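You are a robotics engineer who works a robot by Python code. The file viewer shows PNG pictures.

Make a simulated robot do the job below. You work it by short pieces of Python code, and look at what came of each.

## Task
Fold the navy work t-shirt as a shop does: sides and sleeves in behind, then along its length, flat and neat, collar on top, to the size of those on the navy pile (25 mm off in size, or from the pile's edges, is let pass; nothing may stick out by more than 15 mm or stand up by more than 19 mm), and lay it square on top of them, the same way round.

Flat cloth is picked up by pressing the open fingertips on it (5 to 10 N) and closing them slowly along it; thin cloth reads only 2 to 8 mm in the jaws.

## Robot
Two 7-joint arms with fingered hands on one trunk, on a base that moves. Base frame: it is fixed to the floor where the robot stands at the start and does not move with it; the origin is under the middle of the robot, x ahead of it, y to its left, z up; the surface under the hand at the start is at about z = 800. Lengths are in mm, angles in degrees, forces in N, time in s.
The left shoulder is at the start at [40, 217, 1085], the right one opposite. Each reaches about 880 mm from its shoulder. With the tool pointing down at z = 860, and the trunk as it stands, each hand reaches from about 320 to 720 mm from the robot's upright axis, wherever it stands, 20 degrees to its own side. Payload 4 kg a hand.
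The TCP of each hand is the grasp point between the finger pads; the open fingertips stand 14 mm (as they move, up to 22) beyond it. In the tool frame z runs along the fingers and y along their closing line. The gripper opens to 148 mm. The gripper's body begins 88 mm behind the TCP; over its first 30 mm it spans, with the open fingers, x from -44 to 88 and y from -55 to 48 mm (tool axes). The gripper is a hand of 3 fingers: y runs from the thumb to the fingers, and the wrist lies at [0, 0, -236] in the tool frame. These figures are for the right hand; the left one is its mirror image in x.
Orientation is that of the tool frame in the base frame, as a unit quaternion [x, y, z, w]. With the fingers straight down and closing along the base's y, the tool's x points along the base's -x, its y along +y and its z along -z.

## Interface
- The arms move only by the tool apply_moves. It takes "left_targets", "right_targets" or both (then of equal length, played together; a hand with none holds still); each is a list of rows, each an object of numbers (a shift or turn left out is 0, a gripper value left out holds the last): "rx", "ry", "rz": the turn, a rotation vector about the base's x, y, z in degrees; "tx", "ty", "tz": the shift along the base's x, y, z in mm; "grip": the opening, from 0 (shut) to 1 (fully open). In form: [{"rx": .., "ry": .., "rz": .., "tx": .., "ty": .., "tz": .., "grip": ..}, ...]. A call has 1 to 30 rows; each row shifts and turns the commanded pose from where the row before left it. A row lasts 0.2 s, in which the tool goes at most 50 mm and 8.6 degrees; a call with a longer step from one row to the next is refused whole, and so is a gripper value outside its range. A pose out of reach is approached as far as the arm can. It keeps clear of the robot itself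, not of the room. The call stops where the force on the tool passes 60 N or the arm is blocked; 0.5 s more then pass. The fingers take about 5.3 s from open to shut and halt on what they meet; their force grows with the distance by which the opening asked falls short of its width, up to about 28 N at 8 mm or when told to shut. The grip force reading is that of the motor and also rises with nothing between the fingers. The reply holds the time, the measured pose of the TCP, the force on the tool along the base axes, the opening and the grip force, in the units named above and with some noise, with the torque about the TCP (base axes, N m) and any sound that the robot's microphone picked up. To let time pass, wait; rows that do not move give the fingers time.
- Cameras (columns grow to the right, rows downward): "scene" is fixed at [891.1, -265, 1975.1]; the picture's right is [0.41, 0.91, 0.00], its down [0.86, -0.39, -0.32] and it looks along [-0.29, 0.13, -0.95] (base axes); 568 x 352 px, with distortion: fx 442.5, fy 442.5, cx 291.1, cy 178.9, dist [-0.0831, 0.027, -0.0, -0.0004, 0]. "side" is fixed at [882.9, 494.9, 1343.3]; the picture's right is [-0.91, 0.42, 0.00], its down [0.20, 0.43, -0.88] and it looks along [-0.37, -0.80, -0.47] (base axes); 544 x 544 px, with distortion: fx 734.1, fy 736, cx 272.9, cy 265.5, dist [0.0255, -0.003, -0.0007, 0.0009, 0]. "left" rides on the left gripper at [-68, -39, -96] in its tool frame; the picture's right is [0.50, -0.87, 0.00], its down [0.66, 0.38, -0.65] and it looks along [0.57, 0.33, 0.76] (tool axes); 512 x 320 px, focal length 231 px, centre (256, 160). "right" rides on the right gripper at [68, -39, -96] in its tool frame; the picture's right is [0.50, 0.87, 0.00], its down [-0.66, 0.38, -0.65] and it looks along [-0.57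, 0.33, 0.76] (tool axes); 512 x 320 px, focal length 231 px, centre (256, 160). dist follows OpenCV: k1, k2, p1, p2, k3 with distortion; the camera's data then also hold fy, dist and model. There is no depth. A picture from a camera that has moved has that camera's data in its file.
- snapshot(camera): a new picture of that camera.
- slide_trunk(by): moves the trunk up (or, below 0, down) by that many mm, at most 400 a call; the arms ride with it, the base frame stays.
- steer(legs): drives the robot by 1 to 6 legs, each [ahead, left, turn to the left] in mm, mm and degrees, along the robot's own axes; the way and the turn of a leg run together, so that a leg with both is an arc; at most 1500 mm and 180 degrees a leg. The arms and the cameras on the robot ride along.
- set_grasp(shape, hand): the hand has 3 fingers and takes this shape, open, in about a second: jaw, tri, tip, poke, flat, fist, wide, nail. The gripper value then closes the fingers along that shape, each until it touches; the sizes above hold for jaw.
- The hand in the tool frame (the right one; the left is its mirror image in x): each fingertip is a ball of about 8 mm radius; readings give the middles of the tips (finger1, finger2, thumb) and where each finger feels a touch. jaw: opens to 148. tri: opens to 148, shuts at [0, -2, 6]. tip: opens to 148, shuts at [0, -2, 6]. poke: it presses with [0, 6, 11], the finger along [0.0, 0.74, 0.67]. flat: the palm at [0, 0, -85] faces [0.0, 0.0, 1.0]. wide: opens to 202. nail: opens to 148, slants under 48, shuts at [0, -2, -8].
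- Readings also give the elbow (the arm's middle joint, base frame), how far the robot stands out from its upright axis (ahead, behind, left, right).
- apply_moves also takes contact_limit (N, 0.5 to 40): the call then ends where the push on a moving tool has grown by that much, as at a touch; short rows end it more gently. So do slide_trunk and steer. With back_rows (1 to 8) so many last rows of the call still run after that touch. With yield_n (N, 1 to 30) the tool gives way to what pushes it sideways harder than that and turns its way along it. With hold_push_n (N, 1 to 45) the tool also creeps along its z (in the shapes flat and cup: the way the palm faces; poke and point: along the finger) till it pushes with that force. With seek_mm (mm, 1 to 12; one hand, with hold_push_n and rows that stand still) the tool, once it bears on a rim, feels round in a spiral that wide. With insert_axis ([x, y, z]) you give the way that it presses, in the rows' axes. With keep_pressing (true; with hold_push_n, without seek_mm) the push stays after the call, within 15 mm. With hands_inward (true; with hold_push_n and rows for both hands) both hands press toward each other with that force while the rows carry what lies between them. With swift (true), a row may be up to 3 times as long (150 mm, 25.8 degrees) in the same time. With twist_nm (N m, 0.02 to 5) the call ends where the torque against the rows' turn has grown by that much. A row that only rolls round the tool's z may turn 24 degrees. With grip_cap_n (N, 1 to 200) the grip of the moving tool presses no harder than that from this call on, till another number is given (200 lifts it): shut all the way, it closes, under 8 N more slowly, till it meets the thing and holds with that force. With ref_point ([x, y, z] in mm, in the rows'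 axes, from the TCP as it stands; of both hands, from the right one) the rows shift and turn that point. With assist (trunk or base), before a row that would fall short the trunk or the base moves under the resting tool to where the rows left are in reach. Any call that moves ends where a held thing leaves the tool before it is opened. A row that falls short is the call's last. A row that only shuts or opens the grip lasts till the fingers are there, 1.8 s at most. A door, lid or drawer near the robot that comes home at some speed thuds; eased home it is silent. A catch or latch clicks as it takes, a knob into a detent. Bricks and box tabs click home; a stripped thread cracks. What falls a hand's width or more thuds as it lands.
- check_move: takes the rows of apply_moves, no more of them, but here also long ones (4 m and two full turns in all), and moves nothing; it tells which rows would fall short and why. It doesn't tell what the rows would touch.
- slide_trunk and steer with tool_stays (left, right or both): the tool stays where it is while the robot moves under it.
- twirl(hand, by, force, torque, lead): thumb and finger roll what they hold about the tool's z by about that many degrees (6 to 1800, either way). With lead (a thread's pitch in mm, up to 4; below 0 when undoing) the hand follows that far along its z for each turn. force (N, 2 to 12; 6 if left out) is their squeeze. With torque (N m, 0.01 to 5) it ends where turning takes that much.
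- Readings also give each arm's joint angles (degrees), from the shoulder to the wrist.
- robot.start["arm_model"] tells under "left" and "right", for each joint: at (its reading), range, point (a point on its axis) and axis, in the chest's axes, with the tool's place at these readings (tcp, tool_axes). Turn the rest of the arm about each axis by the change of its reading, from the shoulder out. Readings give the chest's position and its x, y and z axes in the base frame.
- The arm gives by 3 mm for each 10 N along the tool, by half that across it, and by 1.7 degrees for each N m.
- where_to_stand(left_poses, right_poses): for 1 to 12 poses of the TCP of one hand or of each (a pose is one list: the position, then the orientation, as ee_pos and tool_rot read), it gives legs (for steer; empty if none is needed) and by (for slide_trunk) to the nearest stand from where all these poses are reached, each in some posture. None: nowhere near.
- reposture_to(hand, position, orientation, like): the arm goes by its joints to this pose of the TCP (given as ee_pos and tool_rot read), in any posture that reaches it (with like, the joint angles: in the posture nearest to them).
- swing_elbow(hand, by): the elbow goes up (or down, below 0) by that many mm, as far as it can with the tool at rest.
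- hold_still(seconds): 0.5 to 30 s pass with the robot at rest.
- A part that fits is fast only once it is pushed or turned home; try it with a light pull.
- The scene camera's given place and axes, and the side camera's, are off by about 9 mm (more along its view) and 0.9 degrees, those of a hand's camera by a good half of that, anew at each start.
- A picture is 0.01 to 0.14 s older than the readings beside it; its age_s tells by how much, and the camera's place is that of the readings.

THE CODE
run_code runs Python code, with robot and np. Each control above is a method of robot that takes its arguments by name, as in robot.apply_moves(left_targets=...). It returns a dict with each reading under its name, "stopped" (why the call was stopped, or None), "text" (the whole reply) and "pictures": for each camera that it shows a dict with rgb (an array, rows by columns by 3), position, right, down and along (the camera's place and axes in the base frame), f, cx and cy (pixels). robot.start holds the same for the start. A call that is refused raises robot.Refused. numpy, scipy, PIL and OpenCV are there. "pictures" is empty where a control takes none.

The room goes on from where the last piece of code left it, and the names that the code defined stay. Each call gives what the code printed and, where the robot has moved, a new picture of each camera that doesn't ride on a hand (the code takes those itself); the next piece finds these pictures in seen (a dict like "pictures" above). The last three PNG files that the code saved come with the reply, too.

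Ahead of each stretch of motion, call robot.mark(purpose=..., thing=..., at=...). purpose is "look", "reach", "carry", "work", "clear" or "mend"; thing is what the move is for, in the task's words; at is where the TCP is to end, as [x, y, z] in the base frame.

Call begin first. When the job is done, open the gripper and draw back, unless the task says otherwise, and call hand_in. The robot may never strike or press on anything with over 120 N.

Request:
begin()

```text
The code runs in /workdir/runs/start0.
time_s: 0.0
left_ee_pos: [531.5, 96.8, 1024.2]
left_tool_rot: [-0.001, 1.0, 0.0, -0.001]
left_contact_force: [0.0, 0.0, 0.0]
left_wrist_torque: [0.0, 0.0, 0.0]
left_gripper_width: 147.8
left_finger_force: 0.1
left_shape: jaw
left_fingertips: [[-71.1, 41.5, 6.1], [70.5, 41.2, 6.7], [0.5, -82.5, 6.2]]
left_joint angles: [116.0, 20.9, -100.2, 81.0, -103.9, 114.2, -69.1]
left_elbow: [359.0, 319.0, 1234.0]
right_ee_pos: [404.1, -204.5, 1121.2]
right_tool_rot: [-0.002, 1.0, 0.001, 0.0]
right_contact_force: [0.0, 0.0, 0.0]
right_wrist_torque: [0.0, 0.0, 0.0]
right_gripper_width: 147.8
right_finger_force: 0.1
right_shape: jaw
right_fingertips: [[71.0, 41.2, 5.7], [-70.8, 40.3, 5.7], [0.1, -82.0, 6.5]]
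right_joint angles: [121.8, 41.0, -81.6, 103.3, -115.5, 144.4, 102.7]
right_elbow: [288.0, -434.0, 1244.0]
trunk travel left (down, up): [-255.0, 251.0]
robot x, y, heading: [0.4, -2.2, 0.0]
stands out: [630.0, 280.0, 390.0, 500.0]
chest position: [5.0, -0.7, 1084.2]
chest axes: [[1.0, 0.0, -0.0046], [0.0, 1.0, 0.0006], [0.0046, -0.0006, 1.0]]
at 0 s; pictures: scene, side
```

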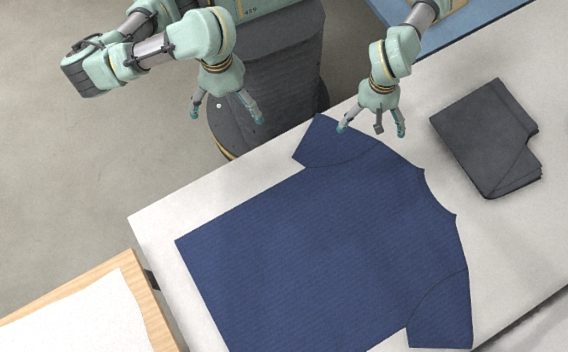

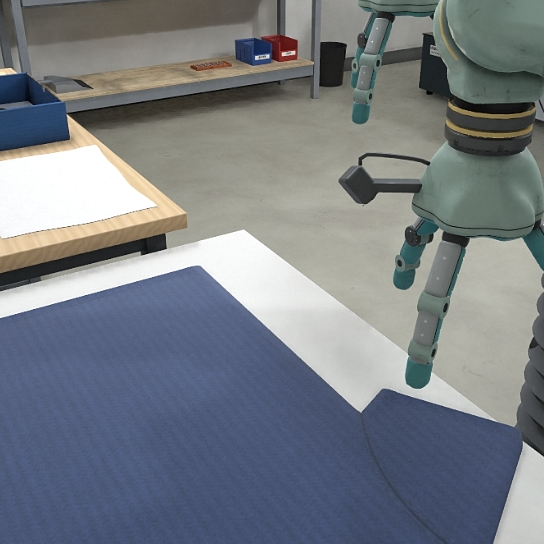

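```python
from PIL import Image
import cv2, json
print(robot.start.keys())
pics={}
for c in ['scene','side','left','right']:
    r=robot.snapshot(camera=c)
    p=r['pictures'][c]
    pics[c]=p
    print(c,{k:(v if k!='rgb' else v.shape) for k,v in p.items()})
def save(p,name,s=2):
    im=Image.fromarray(p['rgb'] if isinstance(p,dict) else p)
    im=im.resize((int(im.width*s),int(im.height*s)),Image.LANCZOS); im.save(name)
save(pics['scene'],'scene.png',3)
save(pics['left'],'left.png',2)
save(pics['right'],'right.png',2)
print(robot.start['arm_model'])
print([m for m in dir(robot) if not m.startswith('_')])
```

```text
dict_keys(['stopped', 'text', 'time_s', 'left_ee_pos', 'left_tool_rot', 'left_contact_force', 'left_wrist_torque', 'left_gripper_width', 'left_finger_force', 'left_shape', 'left_fingertips', 'left_joint angles', 'left_elbow', 'right_ee_pos', 'right_tool_rot', 'right_contact_force', 'right_wrist_torque', 'right_gripper_width', 'right_finger_force', 'right_shape', 'right_fingertips', 'right_joint angles', 'right_elbow', 'trunk travel left (down, up)', 'robot x, y, heading', 'stands out', 'chest position', 'chest axes', 'pictures', 'arm_model'])
scene {'position': array([ 891.1, -265. , 1975.1]), 'right': array([0.4139, 0.9103, 0.    ]), 'down': array([ 0.8622, -0.392 , -0.3207]), 'along': array([-0.292 ,  0.1327, -0.9472]), 'f': 442.5, 'cx': 291.1, 'cy': 178.9, 'fy': 442.5, 'dist': array([-0.0831,  0.027 , -0.    , -0.0004,  0.    ]), 'model': 'radial', 'age_s': 0.073, 'rgb': (352, 568, 3)}
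side {'position': array([ 882.9,  494.9, 1343.3]), 'right': array([-0.9053,  0.4248,  0.    ]), 'down': array([ 0.201 ,  0.4283, -0.881 ]), 'along': array([-0.3743, -0.7976, -0.4731]), 'f': 734.1, 'cx': 272.9, 'cy': 265.5, 'fy': 736.0, 'dist': array([ 0.0255, -0.003 , -0.0007,  0.0009,  0.    ]), 'model': 'radial', 'age_s': 0.087, 'rgb': (544, 544, 3)}
left {'position': array([ 599.4,   58. , 1120. ]), 'right': array([-0.4989, -0.8667,  0.0024]), 'down': array([-0.6537,  0.3781,  0.6557]), 'along': array([-0.5691,  0.3255, -0.7551]), 'f': 230.8, 'cx': 256.0, 'cy': 160.0, 'age_s': 0.02, 'rgb': (320, 512, 3)}
right {'position': array([ 335.9, -244.5, 1217.1]), 'right': array([-0.5025,  0.8646,  0.0017]), 'down': array([0.6549, 0.3792, 0.6537]), 'along': array([ 0.5645,  0.3296, -0.7568]), 'f': 230.8, 'cx': 256.0, 'cy': 160.0, 'age_s': 0.018, 'rgb': (320, 512, 3)}
{'left': {'at': [115.97, 20.93, -100.15, 80.96, -103.91, 114.22, -69.07], 'range': [[-66.0, 170.0], [-23.0, 147.0], [-147.0, 147.0], [2.0, 144.0], [-164.0, 164.0], [-164.0, 164.0], [-172.0, 172.0]], 'point': [[35.0, 147.1, 0.9], [35.0, 217.2, 0.9], [126.8, 256.4, 46.1], [352.8, 320.2, 151.5], [422.1, 259.4, 169.3], [520.3, 98.5, 181.2], [520.7, 98.4, 126.2]], 'axis': [[0.0, -1.0, 0.0006], [-0.442, 0.0006, 0.897], [-0.8378, -0.3575, -0.4126], [0.3786, 0.1641, -0.9109], [-0.5201, 0.8518, -0.0627], [0.3046, 0.8101, 0.501], [-0.0073, 0.0017, 1.0]], 'slides': [False, False, False, False, False, False, False], 'tcp': [522.1, 98.1, -54.5], 'tool_axes': [[-1.0, -0.0014, -0.0073], [-0.0014, 1.0, -0.0018], [0.0073, -0.0017, -1.0]]}, 'right': {'at': [121.81, 41.02, -81.61, 103.34, -115.51, 144.37, 102.74], 'range': [[-66.0, 170.0], [-23.0, 147.0], [-147.0, 147.0], [2.0, 144.0], [-164.0, 164.0], [-164.0, 164.0], [-172.0, 172.0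]], 'point': [[35.0, -145.7, 1.1], [35.0, -215.9, 1.1], [105.1, -287.8, 45.1], [282.7, -433.1, 161.6], [332.5, -369.1, 208.9], [391.5, -203.2, 277.4], [392.0, -203.2, 222.4]], 'axis': [[0.0, -1.0, 0.0006], [0.5309, -0.0005, -0.8474], [0.6393, -0.6561, 0.401], [-0.6064, -0.1096, 0.7875], [0.3125, 0.8779, 0.3628], [-0.1889, 0.8443, -0.5015], [0.0096, 0.0006, -1.0]], 'slides': [False, False, False, False, False, False, False], 'tcp': [393.8, -203.1, 41.7], 'tool_axes': [[-0.9999, -0.0032, -0.0096], [-0.0032, 1.0, 0.0006], [0.0096, 0.0006, -1.0]]}}
['Refused', 'start']
at 0 s; pictures: scene.png, left.png, right.png
```

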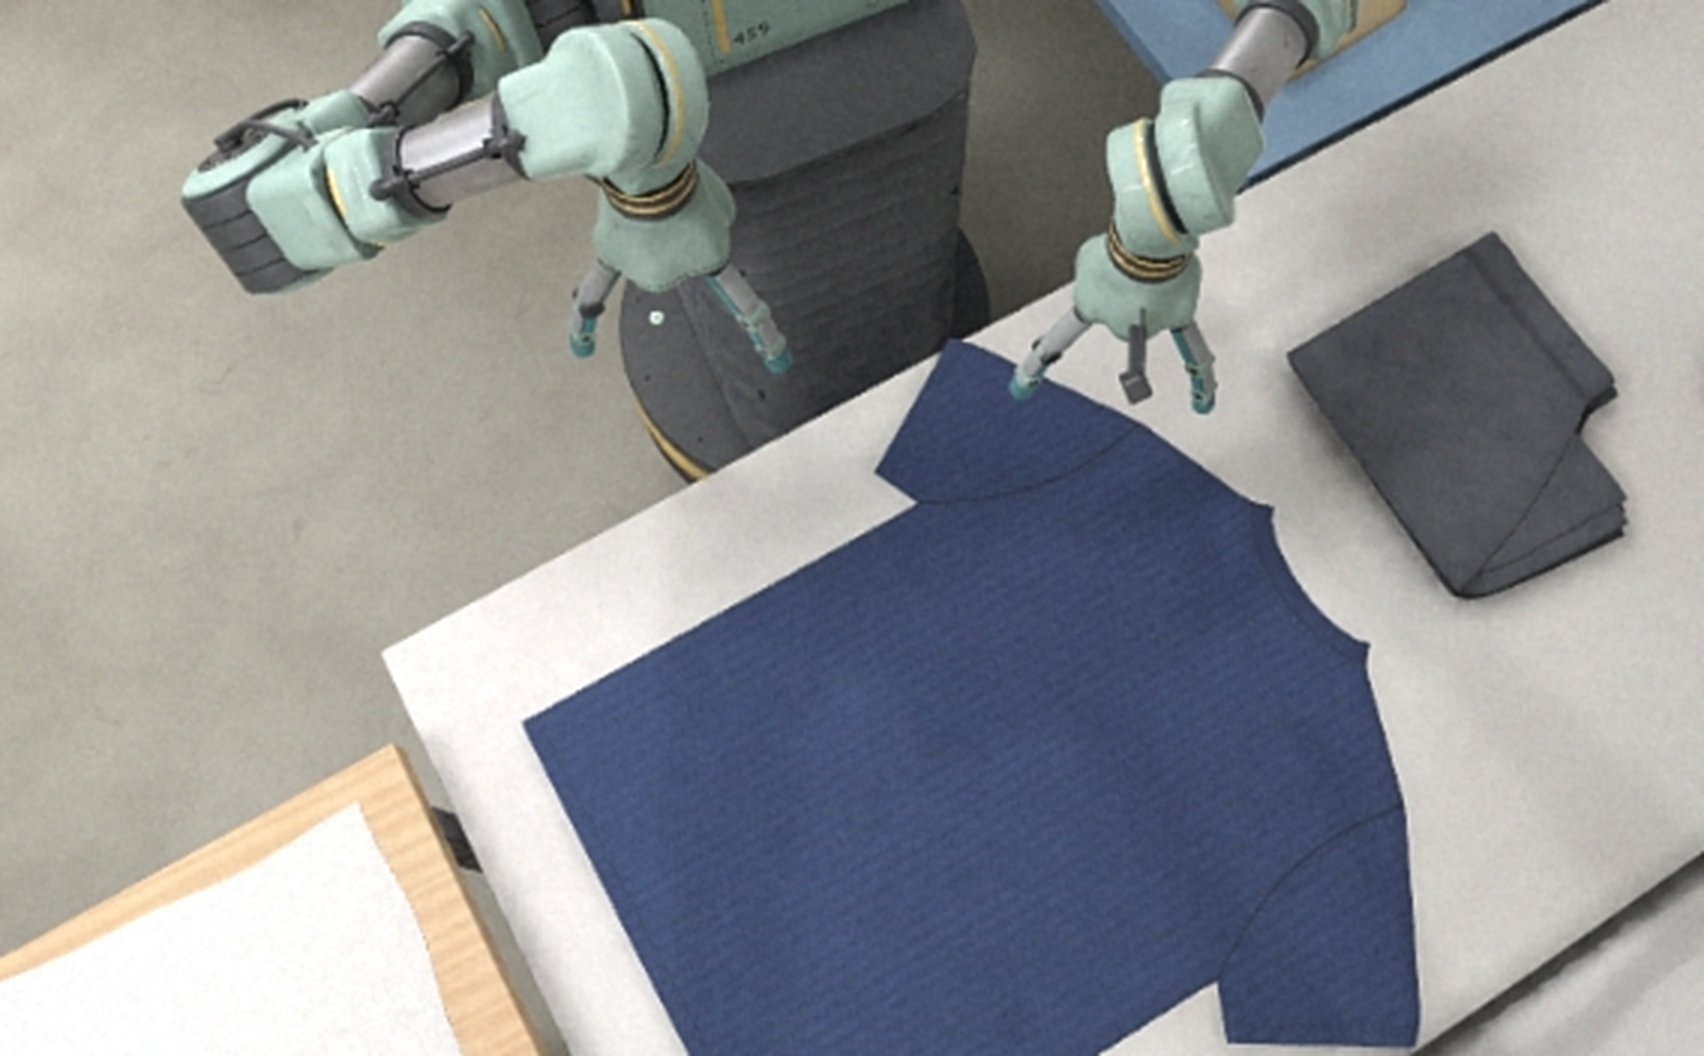

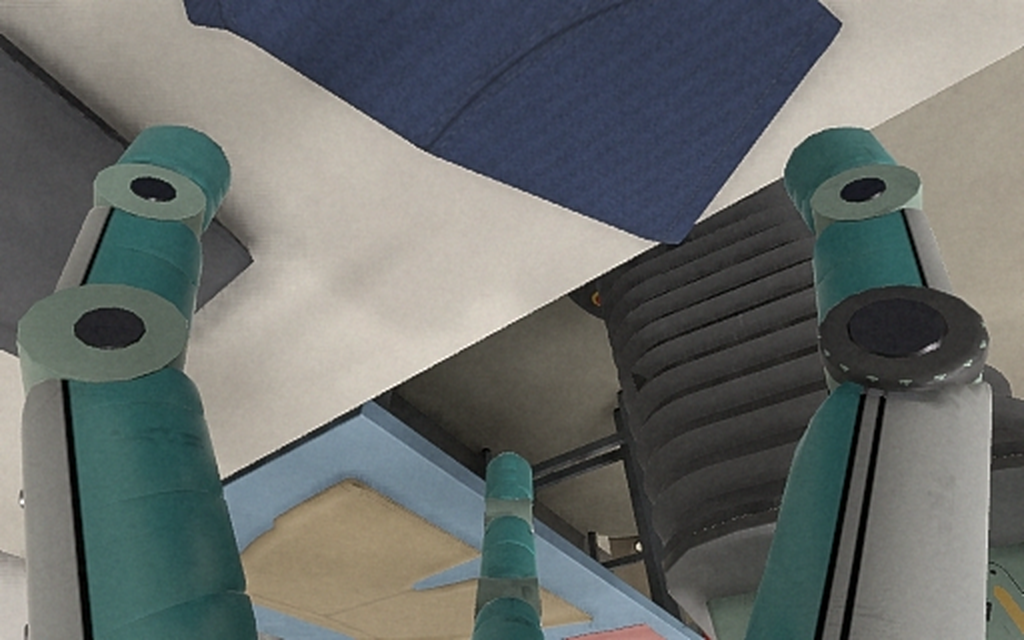

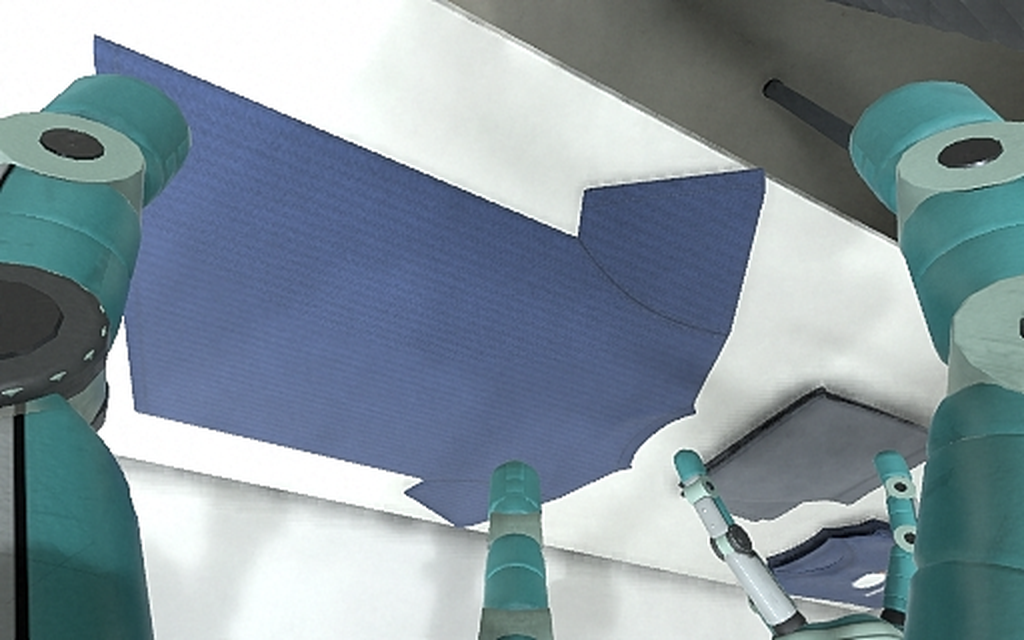

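```python
def proj(p,P):
    P=np.asarray(P,float); d=P-np.array(p['position'])
    X=d@np.array(p['right']);Y=d@np.array(p['down']);Z=d@np.array(p['along'])
    Zs=np.where(Z>1,Z,np.nan)
    x=X/Zs;y=Y/Zs
    if 'dist' in p and p['dist'] is not None:
        k1,k2,p1,p2,k3=p['dist'];r2=x*x+y*y
        f=1+k1*r2+k2*r2**2+k3*r2**3
        x,y=x*f+2*p1*x*y+p2*(r2+2*x*x), y*f+p1*(r2+2*y*y)+2*p2*x*y
        x=np.where(r2<1.2,x,np.nan)
    return np.stack([p['f']*x+p['cx'],p.get('fy',p['f'])*y+p['cy']],-1)
def ray(p,u,v):
    K=np.array([[p['f'],0,p['cx']],[0,p.get('fy',p['f']),p['cy']],[0,0,1]])
    d=np.array(p['dist'],float) if 'dist' in p else np.zeros(5)
    x,y=cv2.undistortPoints(np.array([[[u,v]]],float),K,d)[0,0]
    r=x*np.array(p['right'])+y*np.array(p['down'])+np.array(p['along'])
    return r/np.linalg.norm(r)
def bp(p,u,v,z=800):
    r=ray(p,u,v);o=np.array(p['position']);return o+r*(z-o[2])/r[2]
def ortho(p,xr=(200,1250),yr=(-700,1100),z=800,s=1.0,grid=100,gain=1.0):
    # up = +x, left = +y
    xs=np.arange(xr[1],xr[0],-1/s);ys=np.arange(yr[1],yr[0],-1/s)
    X,Y=np.meshgrid(xs,ys,indexing='ij')
    uv=proj(p,np.stack([X,Y,np.full_like(X,z)],-1))
    uv=np.nan_to_num(uv,nan=-10).astype(np.float32)
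    im=cv2.remap(p['rgb'],uv[...,0],uv[...,1],cv2.INTER_CUBIC)
    if gain!=1: im=(255*np.clip((im/255.)**(1/gain),0,1)).astype(np.uint8)
    im=np.ascontiguousarray(im)
    if grid:
        ov=im.copy()
        for x in range(int(np.ceil(xr[0]/grid))*grid,xr[1],grid):
            r=int(round((xr[1]-x)*s));cv2.line(ov,(0,r),(im.shape[1],r),(255,80,0),1);cv2.putText(im,str(x),(2,r-2),0,0.45,(255,0,0),1);cv2.putText(ov,str(x),(2,r-2),0,0.45,(255,0,0),1)
        for y in range(int(np.ceil(yr[0]/grid))*grid,yr[1],grid):
            c=int(round((yr[1]-y)*s));cv2.line(ov,(c,0),(c,im.shape[0]),(255,80,0),1);cv2.putText(im,str(y),(c+2,12),0,0.45,(255,0,0),1);cv2.putText(ov,str(y),(c+2,12),0,0.45,(255,0,0),1)
        im=cv2.addWeighted(im,0.65,ov,0.35,0)
    return im
Image.fromarray(ortho(pics['scene'],s=0.9)).save('o1.png')
Image.fromarray(ortho(pics['right'],s=0.9)).save('o2.png')
Image.fromarray(ortho(pics['side'],s=0.9)).save('o3.png')
```

```text
at 0 s; pictures: o1.png, o2.png, o3.png
```

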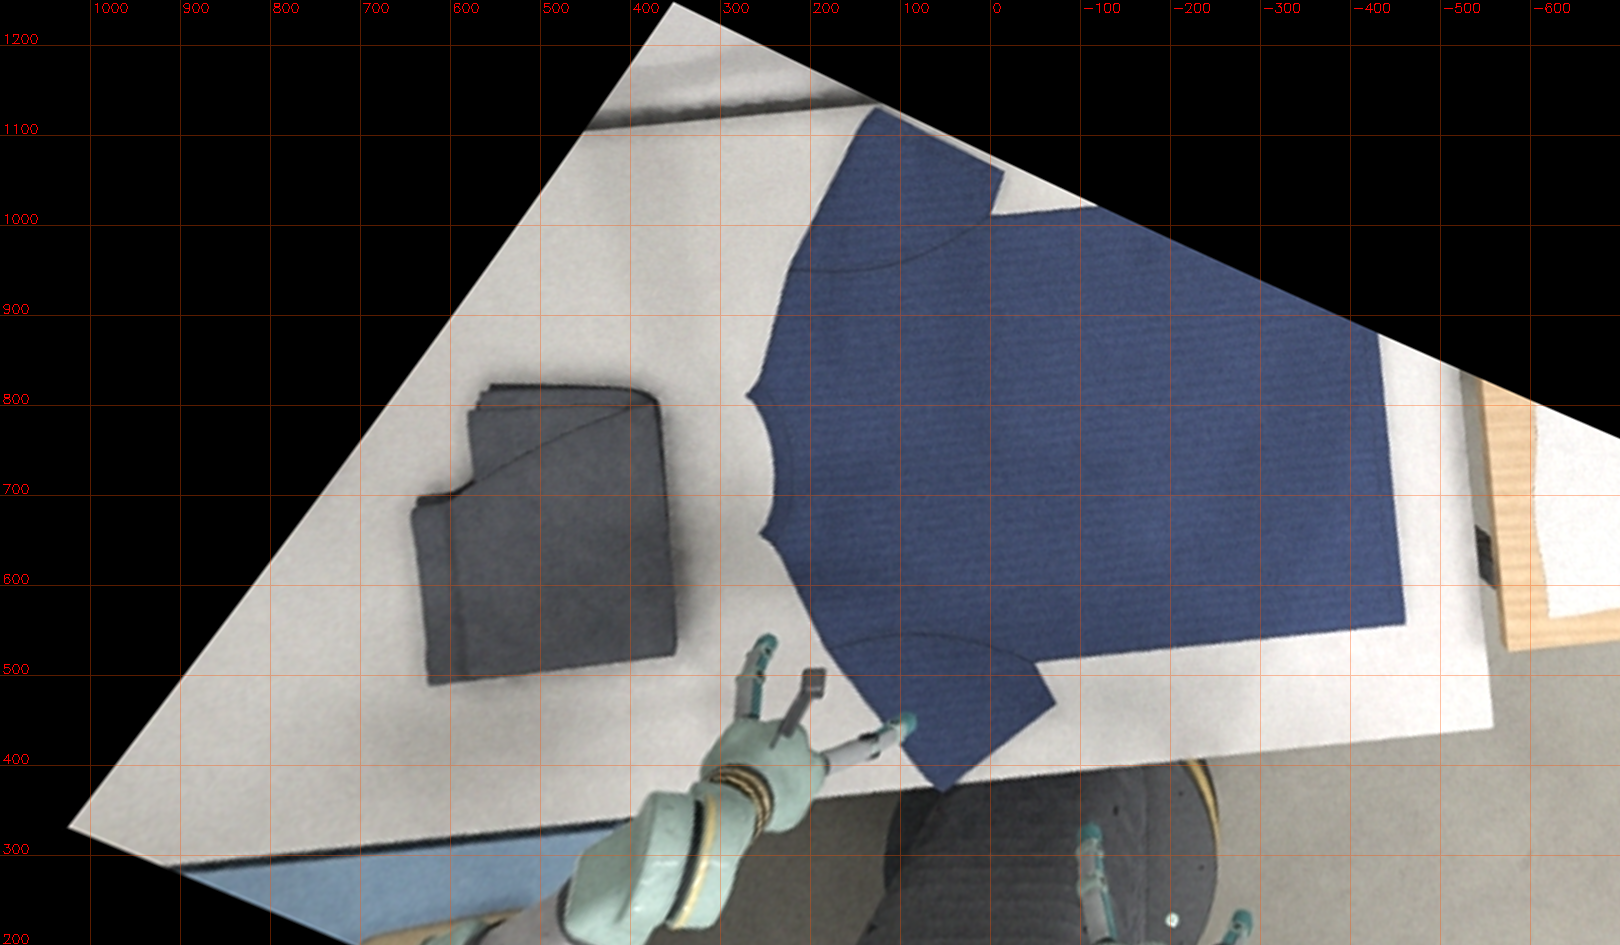

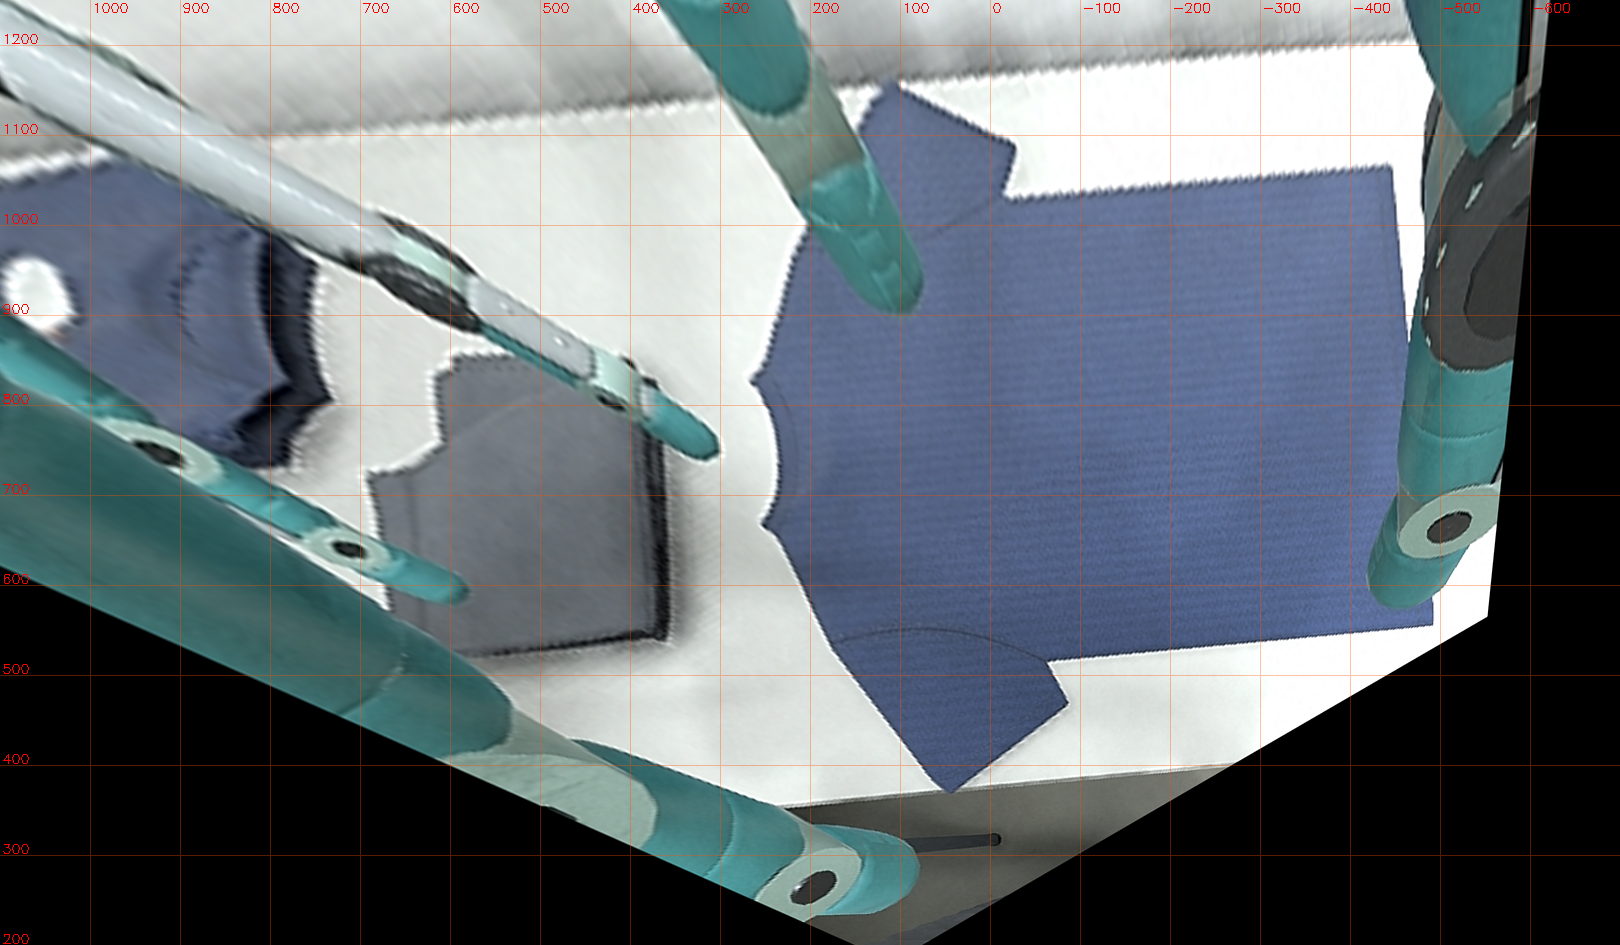

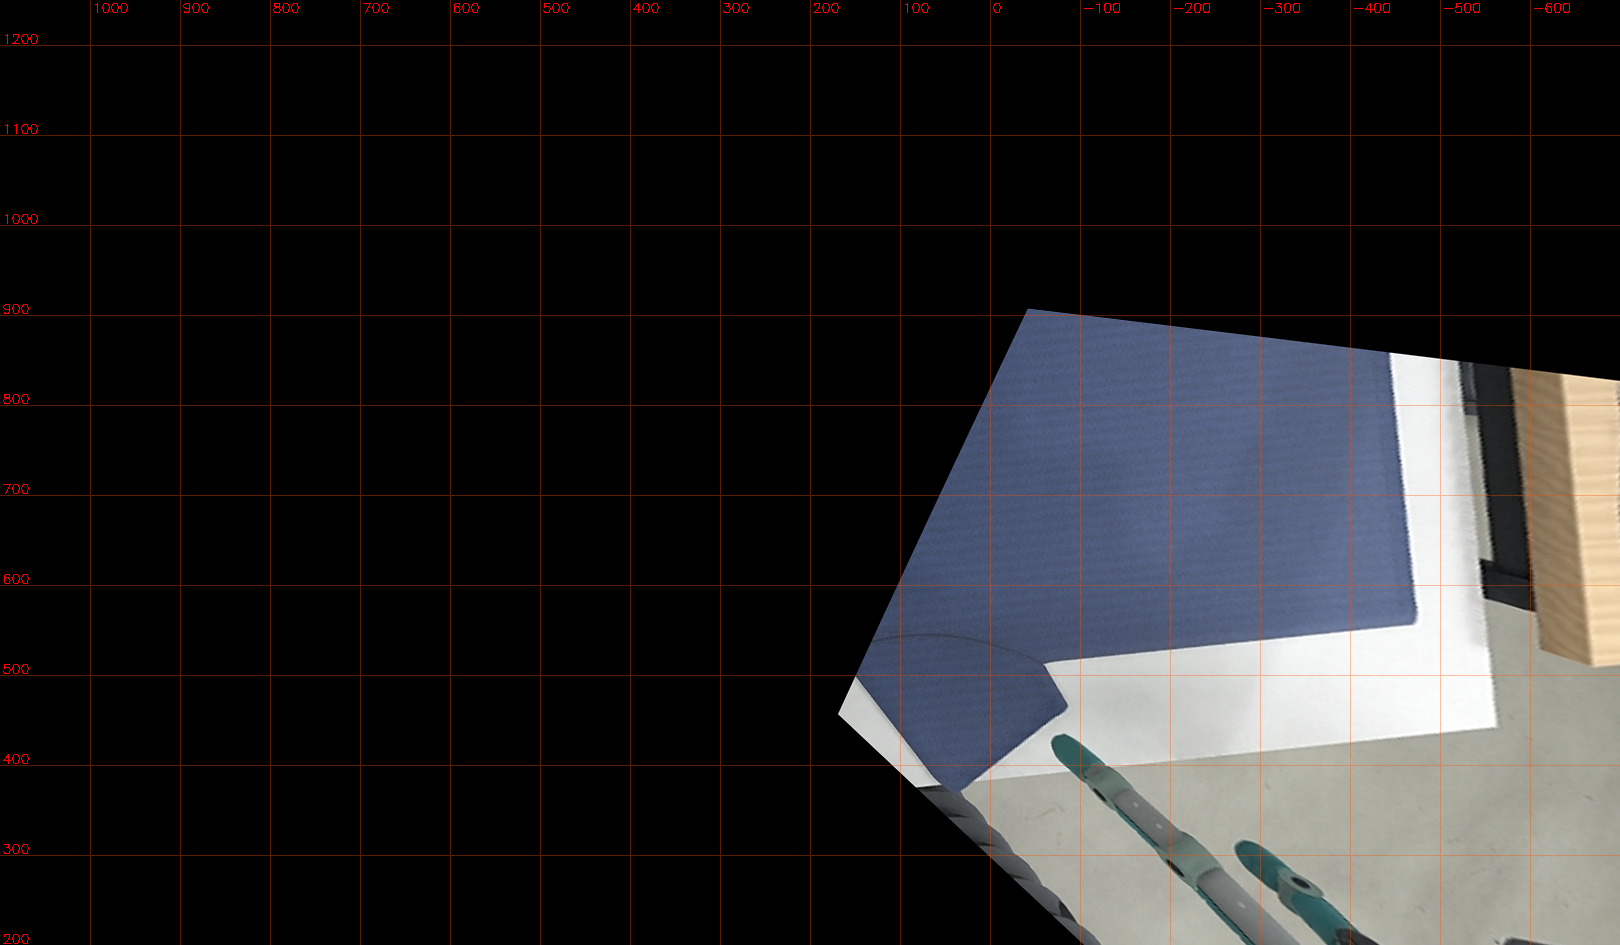

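```python
def avg(cam,n=6):
    ps=[robot.snapshot(camera=cam)['pictures'][cam] for i in range(n)]
    p=dict(ps[-1]); p['rgb']=np.mean([q['rgb'].astype(float) for q in ps],0).round().astype(np.uint8); 
    for k in ['position','right','down','along']: p[k]=np.mean([q[k] for q in ps],0)
    return p
P0={c:avg(c) for c in ['scene','side','left','right']}
def crop(p,box,s,name,gain=1):
    a=p['rgb']
    if gain!=1: a=(255*(a/255.)**(1/gain)).astype(np.uint8)
    im=Image.fromarray(a).crop(box); im.resize((int(im.width*s),int(im.height*s)),Image.BICUBIC).save(name)
crop(P0['right'],(330,180,512,320),7,'a.png')
crop(P0['left'],(90,100,400,320),4.5,'b.png',1.5)
Image.fromarray(ortho(P0['left'],xr=(-400,900),yr=(-300,1300),s=0.8)).save('c.png')
```

```text
at 0 s; pictures: a.png, b.png, c.png
```

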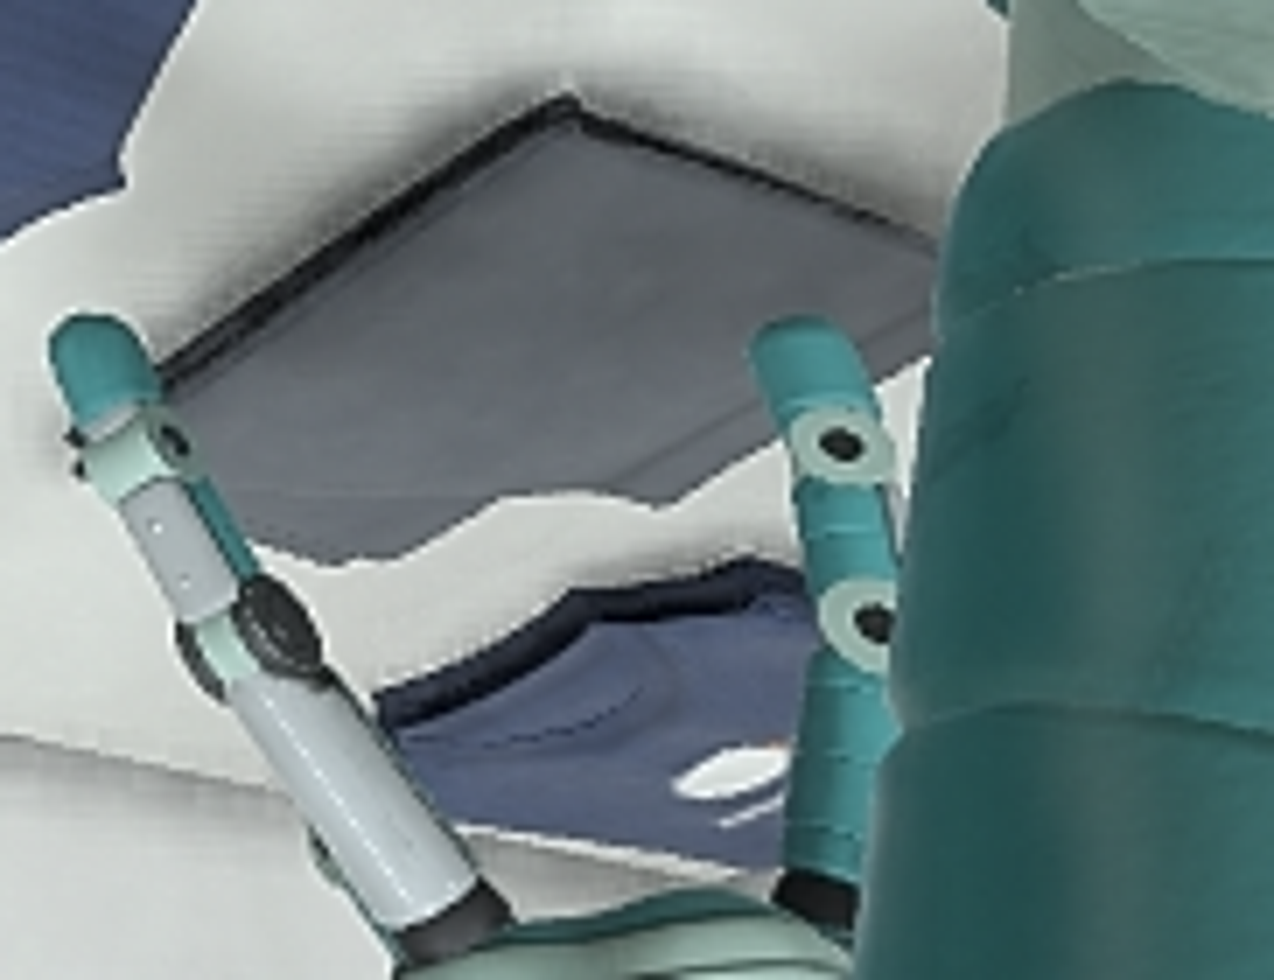

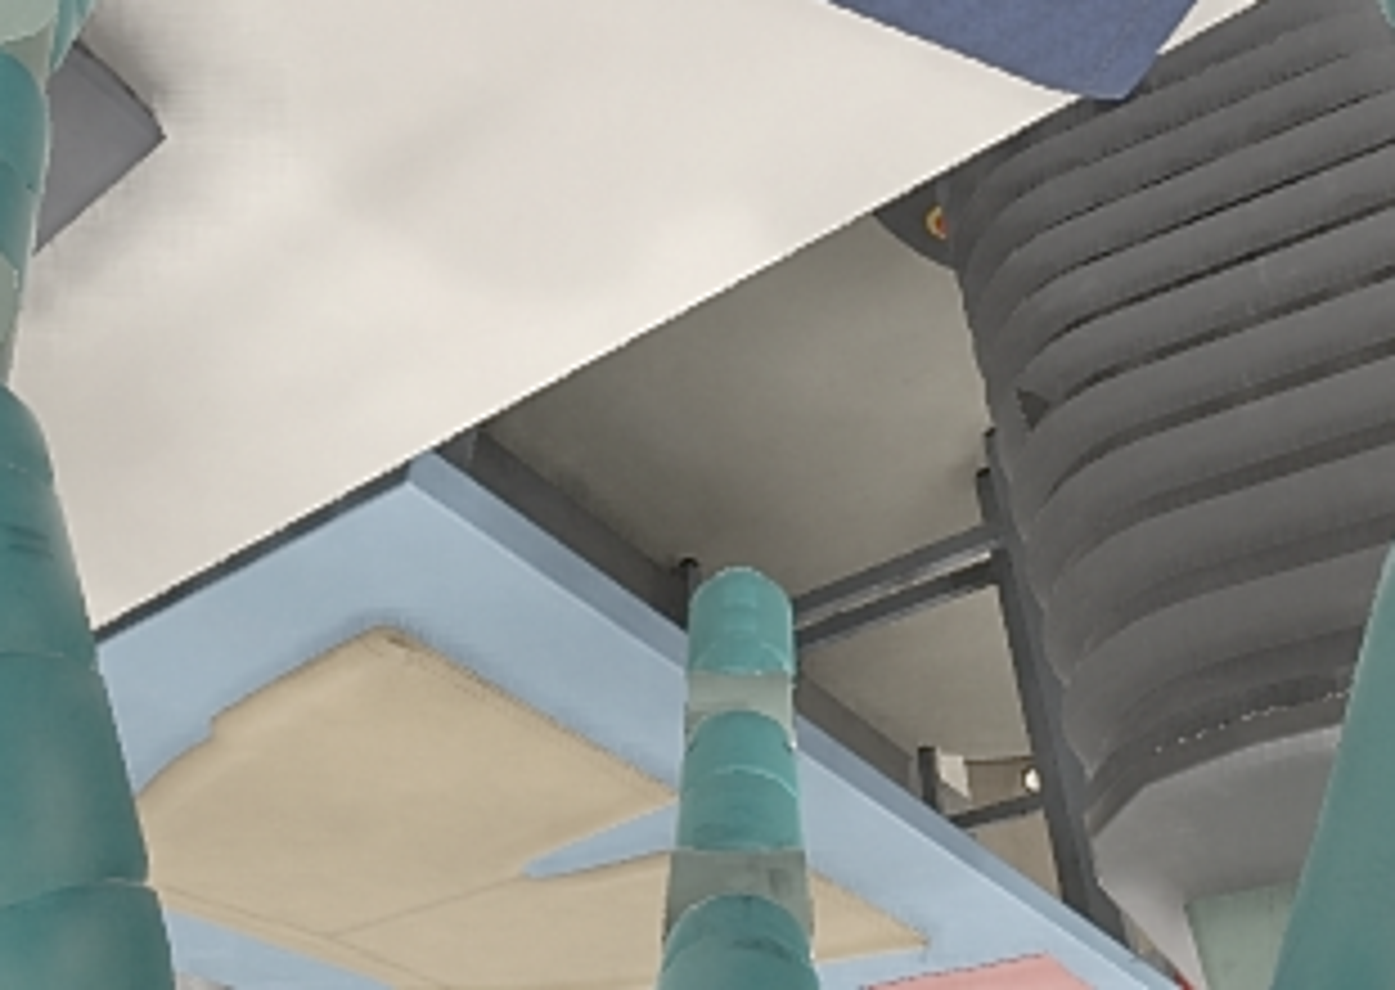

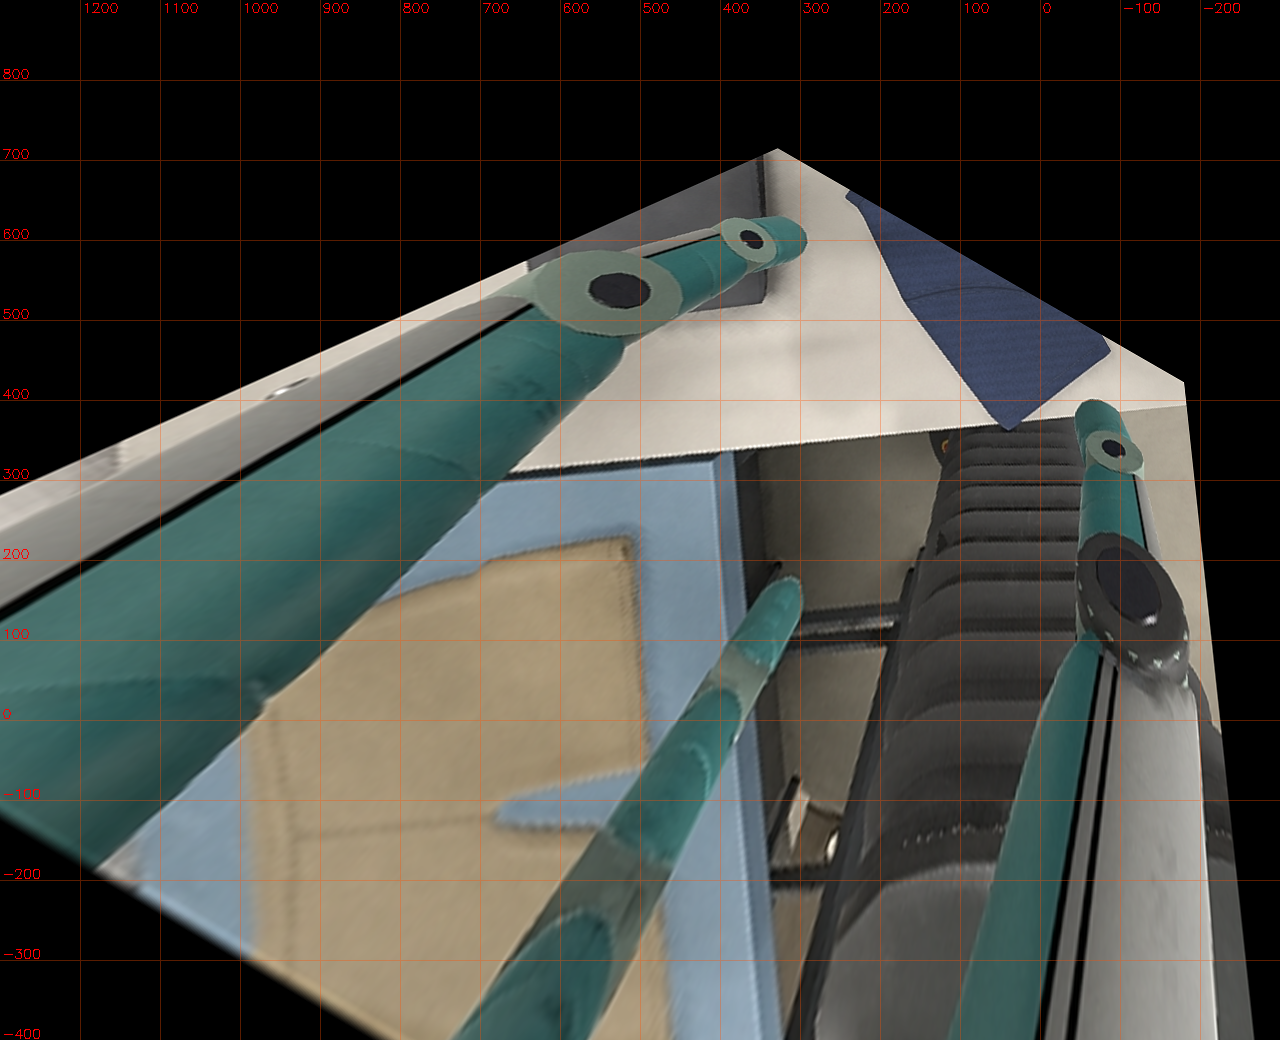

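```python
from scipy.spatial.transform import Rotation as R, Slerp, RotationSpline
from scipy.interpolate import PchipInterpolator, CubicSpline
S={'r':robot.start}
DOWN=R.from_quat([0,1,0,0])
def Rz(a): return R.from_euler('z',a,degrees=True)
def ori(yaw,tilt=0,az=0):
    # tool down, turned by yaw about z, fingers leaning by tilt toward azimuth az
    ax=np.array([np.sin(np.radians(az)),-np.cos(np.radians(az)),0])
    return R.from_rotvec(ax*np.radians(tilt))*Rz(yaw)*DOWN
def pose(h):
    r=S['r'];return np.array(r[h+'_ee_pos'],float),R.from_quat(r[h+'_tool_rot'])
def show(r,full=False):
    if full: print(r['text']);return
    print('t',r.get('time_s'),'stopped',r.get('stopped'))
    for h in ['left','right']:
        if h+'_ee_pos' in r:
            q=R.from_quat(r[h+'_tool_rot'])*DOWN.inv()
            print(' ',h,r[h+'_ee_pos'],'zyx',q.as_euler('ZYX',degrees=True).round(1),'F',r[h+'_contact_force'],'w',r[h+'_gripper_width'],'gf',r[h+'_finger_force'],'elb',r.get(h+'_elbow'))
    print('  base',r.get('robot x, y, heading'),'chest',r.get('chest position'),'out',r.get('stands out'))
def upd(r):
    d=dict(S['r']);d.update(r);S['r']=d;return r
def torows(ps,rs,gs=None):
    rows=[]
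    for i in range(1,len(ps)):
        d=ps[i]-ps[i-1];w=(rs[i]*rs[i-1].inv()).as_rotvec(degrees=True)
        row=dict(tx=float(d[0]),ty=float(d[1]),tz=float(d[2]),rx=float(w[0]),ry=float(w[1]),rz=float(w[2]))
        if gs is not None and gs[i] is not None: row['grip']=float(gs[i])
        rows.append(row)
    return rows
def ease(n,k=0.25):
    # trapezoid speed profile, n rows
    t=(np.arange(n)+0.5)/n; v=np.minimum(1,np.minimum(t,1-t)/k+0.15) if k>0 else np.ones(n)
    return np.r_[0,np.cumsum(v)/v.sum()]
def path(h,keys,n,grip=None,k=0.25,ts=None,start=None):
    p0,r0=pose(h) if start is None else start
    P=[p0];Q=[r0]
    for p,q in keys: P.append(np.array(p,float));Q.append(Q[-1] if q is None else q)
    P=np.array(P)
    if ts is None:
        d=[max(np.linalg.norm(P[i+1]-P[i]),np.degrees((Q[i+1]*Q[i].inv()).magnitude())*5,1e-3) for i in range(len(P)-1)]
        ts=np.r_[0,np.cumsum(d)]/sum(d)
    s=np.clip(ease(n,k),0,1)
    ps=PchipInterpolator(ts,P)(s); rs=Slerp(ts,R.concatenate(Q))(np.clip(s,ts[0],ts[-1]))
    gs=None if grip is None else [grip]*(n+1)
    return torows(ps,[rs[i] for i in range(n+1)],gs)
def lim(rows):
    return (round(max(np.linalg.norm([r.get('tx',0),r.get('ty',0),r.get('tz',0)]) for r in rows),1),round(max(np.linalg.norm([r.get('rx',0),r.get('ry',0),r.get('rz',0)]) for r in rows),1))
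def go(L=None,Rr=None,**kw):
    a={}
    if L: a['left_targets']=L
    if Rr: a['right_targets']=Rr
    r=upd(robot.apply_moves(**a,**kw)); show(r); return r
def chk(L=None,Rr=None):
    a={}
    if L: a['left_targets']=L
    if Rr: a['right_targets']=Rr
    r=robot.check_move(**a); print(r['text']); return r
L=path('left',[([520,330,1150],ori(-15,10,135)),([560,560,1180],ori(-85,10,65))],22)
print(lim(L)); r=chk(L)
print(r.keys())
q=list(ori(0).as_quat())
print(robot.where_to_stand(left_poses=[[720,750,860]+q,[700,1050,860]+q],right_poses=[[980,780,860]+q,[950,1080,860]+q])['text'])
# blue table edge by triangulation
def plane(p,a,b):
    n=np.cross(ray(p,*a),ray(p,*b));return n/np.linalg.norm(n),np.array(p['position'])
for z in [760,780,800,820]:
    print(z,bp(P0['scene'],1103/3,0,z).round(),bp(P0['scene'],1180/3,72/3,z).round(),'|',bp(P0['left'],90+410/4.5,100+483/4.5,z).round(),bp(P0['left'],90+1130/4.5,100+965/4.5,z).round())
```

```text
(np.float64(36.1), np.float64(6.8))
left hand would fall short: row 14, 15, 16, 17, 18, 19, 20, 21, 22 (row 14: joint 3, 7 at its end (1 is at the shoulder); short by 25.0 mm and 7.0 degrees; the last pose is in reach with the trunk moved by 100.0 mm; with assist the robot looks for a place from which the rows are in reach)
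left fingertips at the last pose, as now bent (base frame): [[606.0, 495.0, 1168.0], [593.0, 635.0, 1189.0], [478.0, 555.0, 1168.0]]
dict_keys(['stopped', 'text', 'left hand would fall short', 'left fingertips at the last pose, as now bent (base frame)', 'pictures'])
legs: None
by: None
760 [ 37. 411. 760.] [160. 443. 760.] | [286. 454. 760.] [-759.  353.  760.]
780 [ 51. 400. 780.] [172. 431. 780.] | [303. 432. 780.] [-684.  337.  780.]
800 [ 65. 389. 800.] [184. 419. 800.] | [321. 410. 800.] [-608.  321.  800.]
820 [ 79. 378. 820.] [196. 408. 820.] | [338. 388. 820.] [-533.  304.  820.]
at 0 s; pictures: scene, side
```

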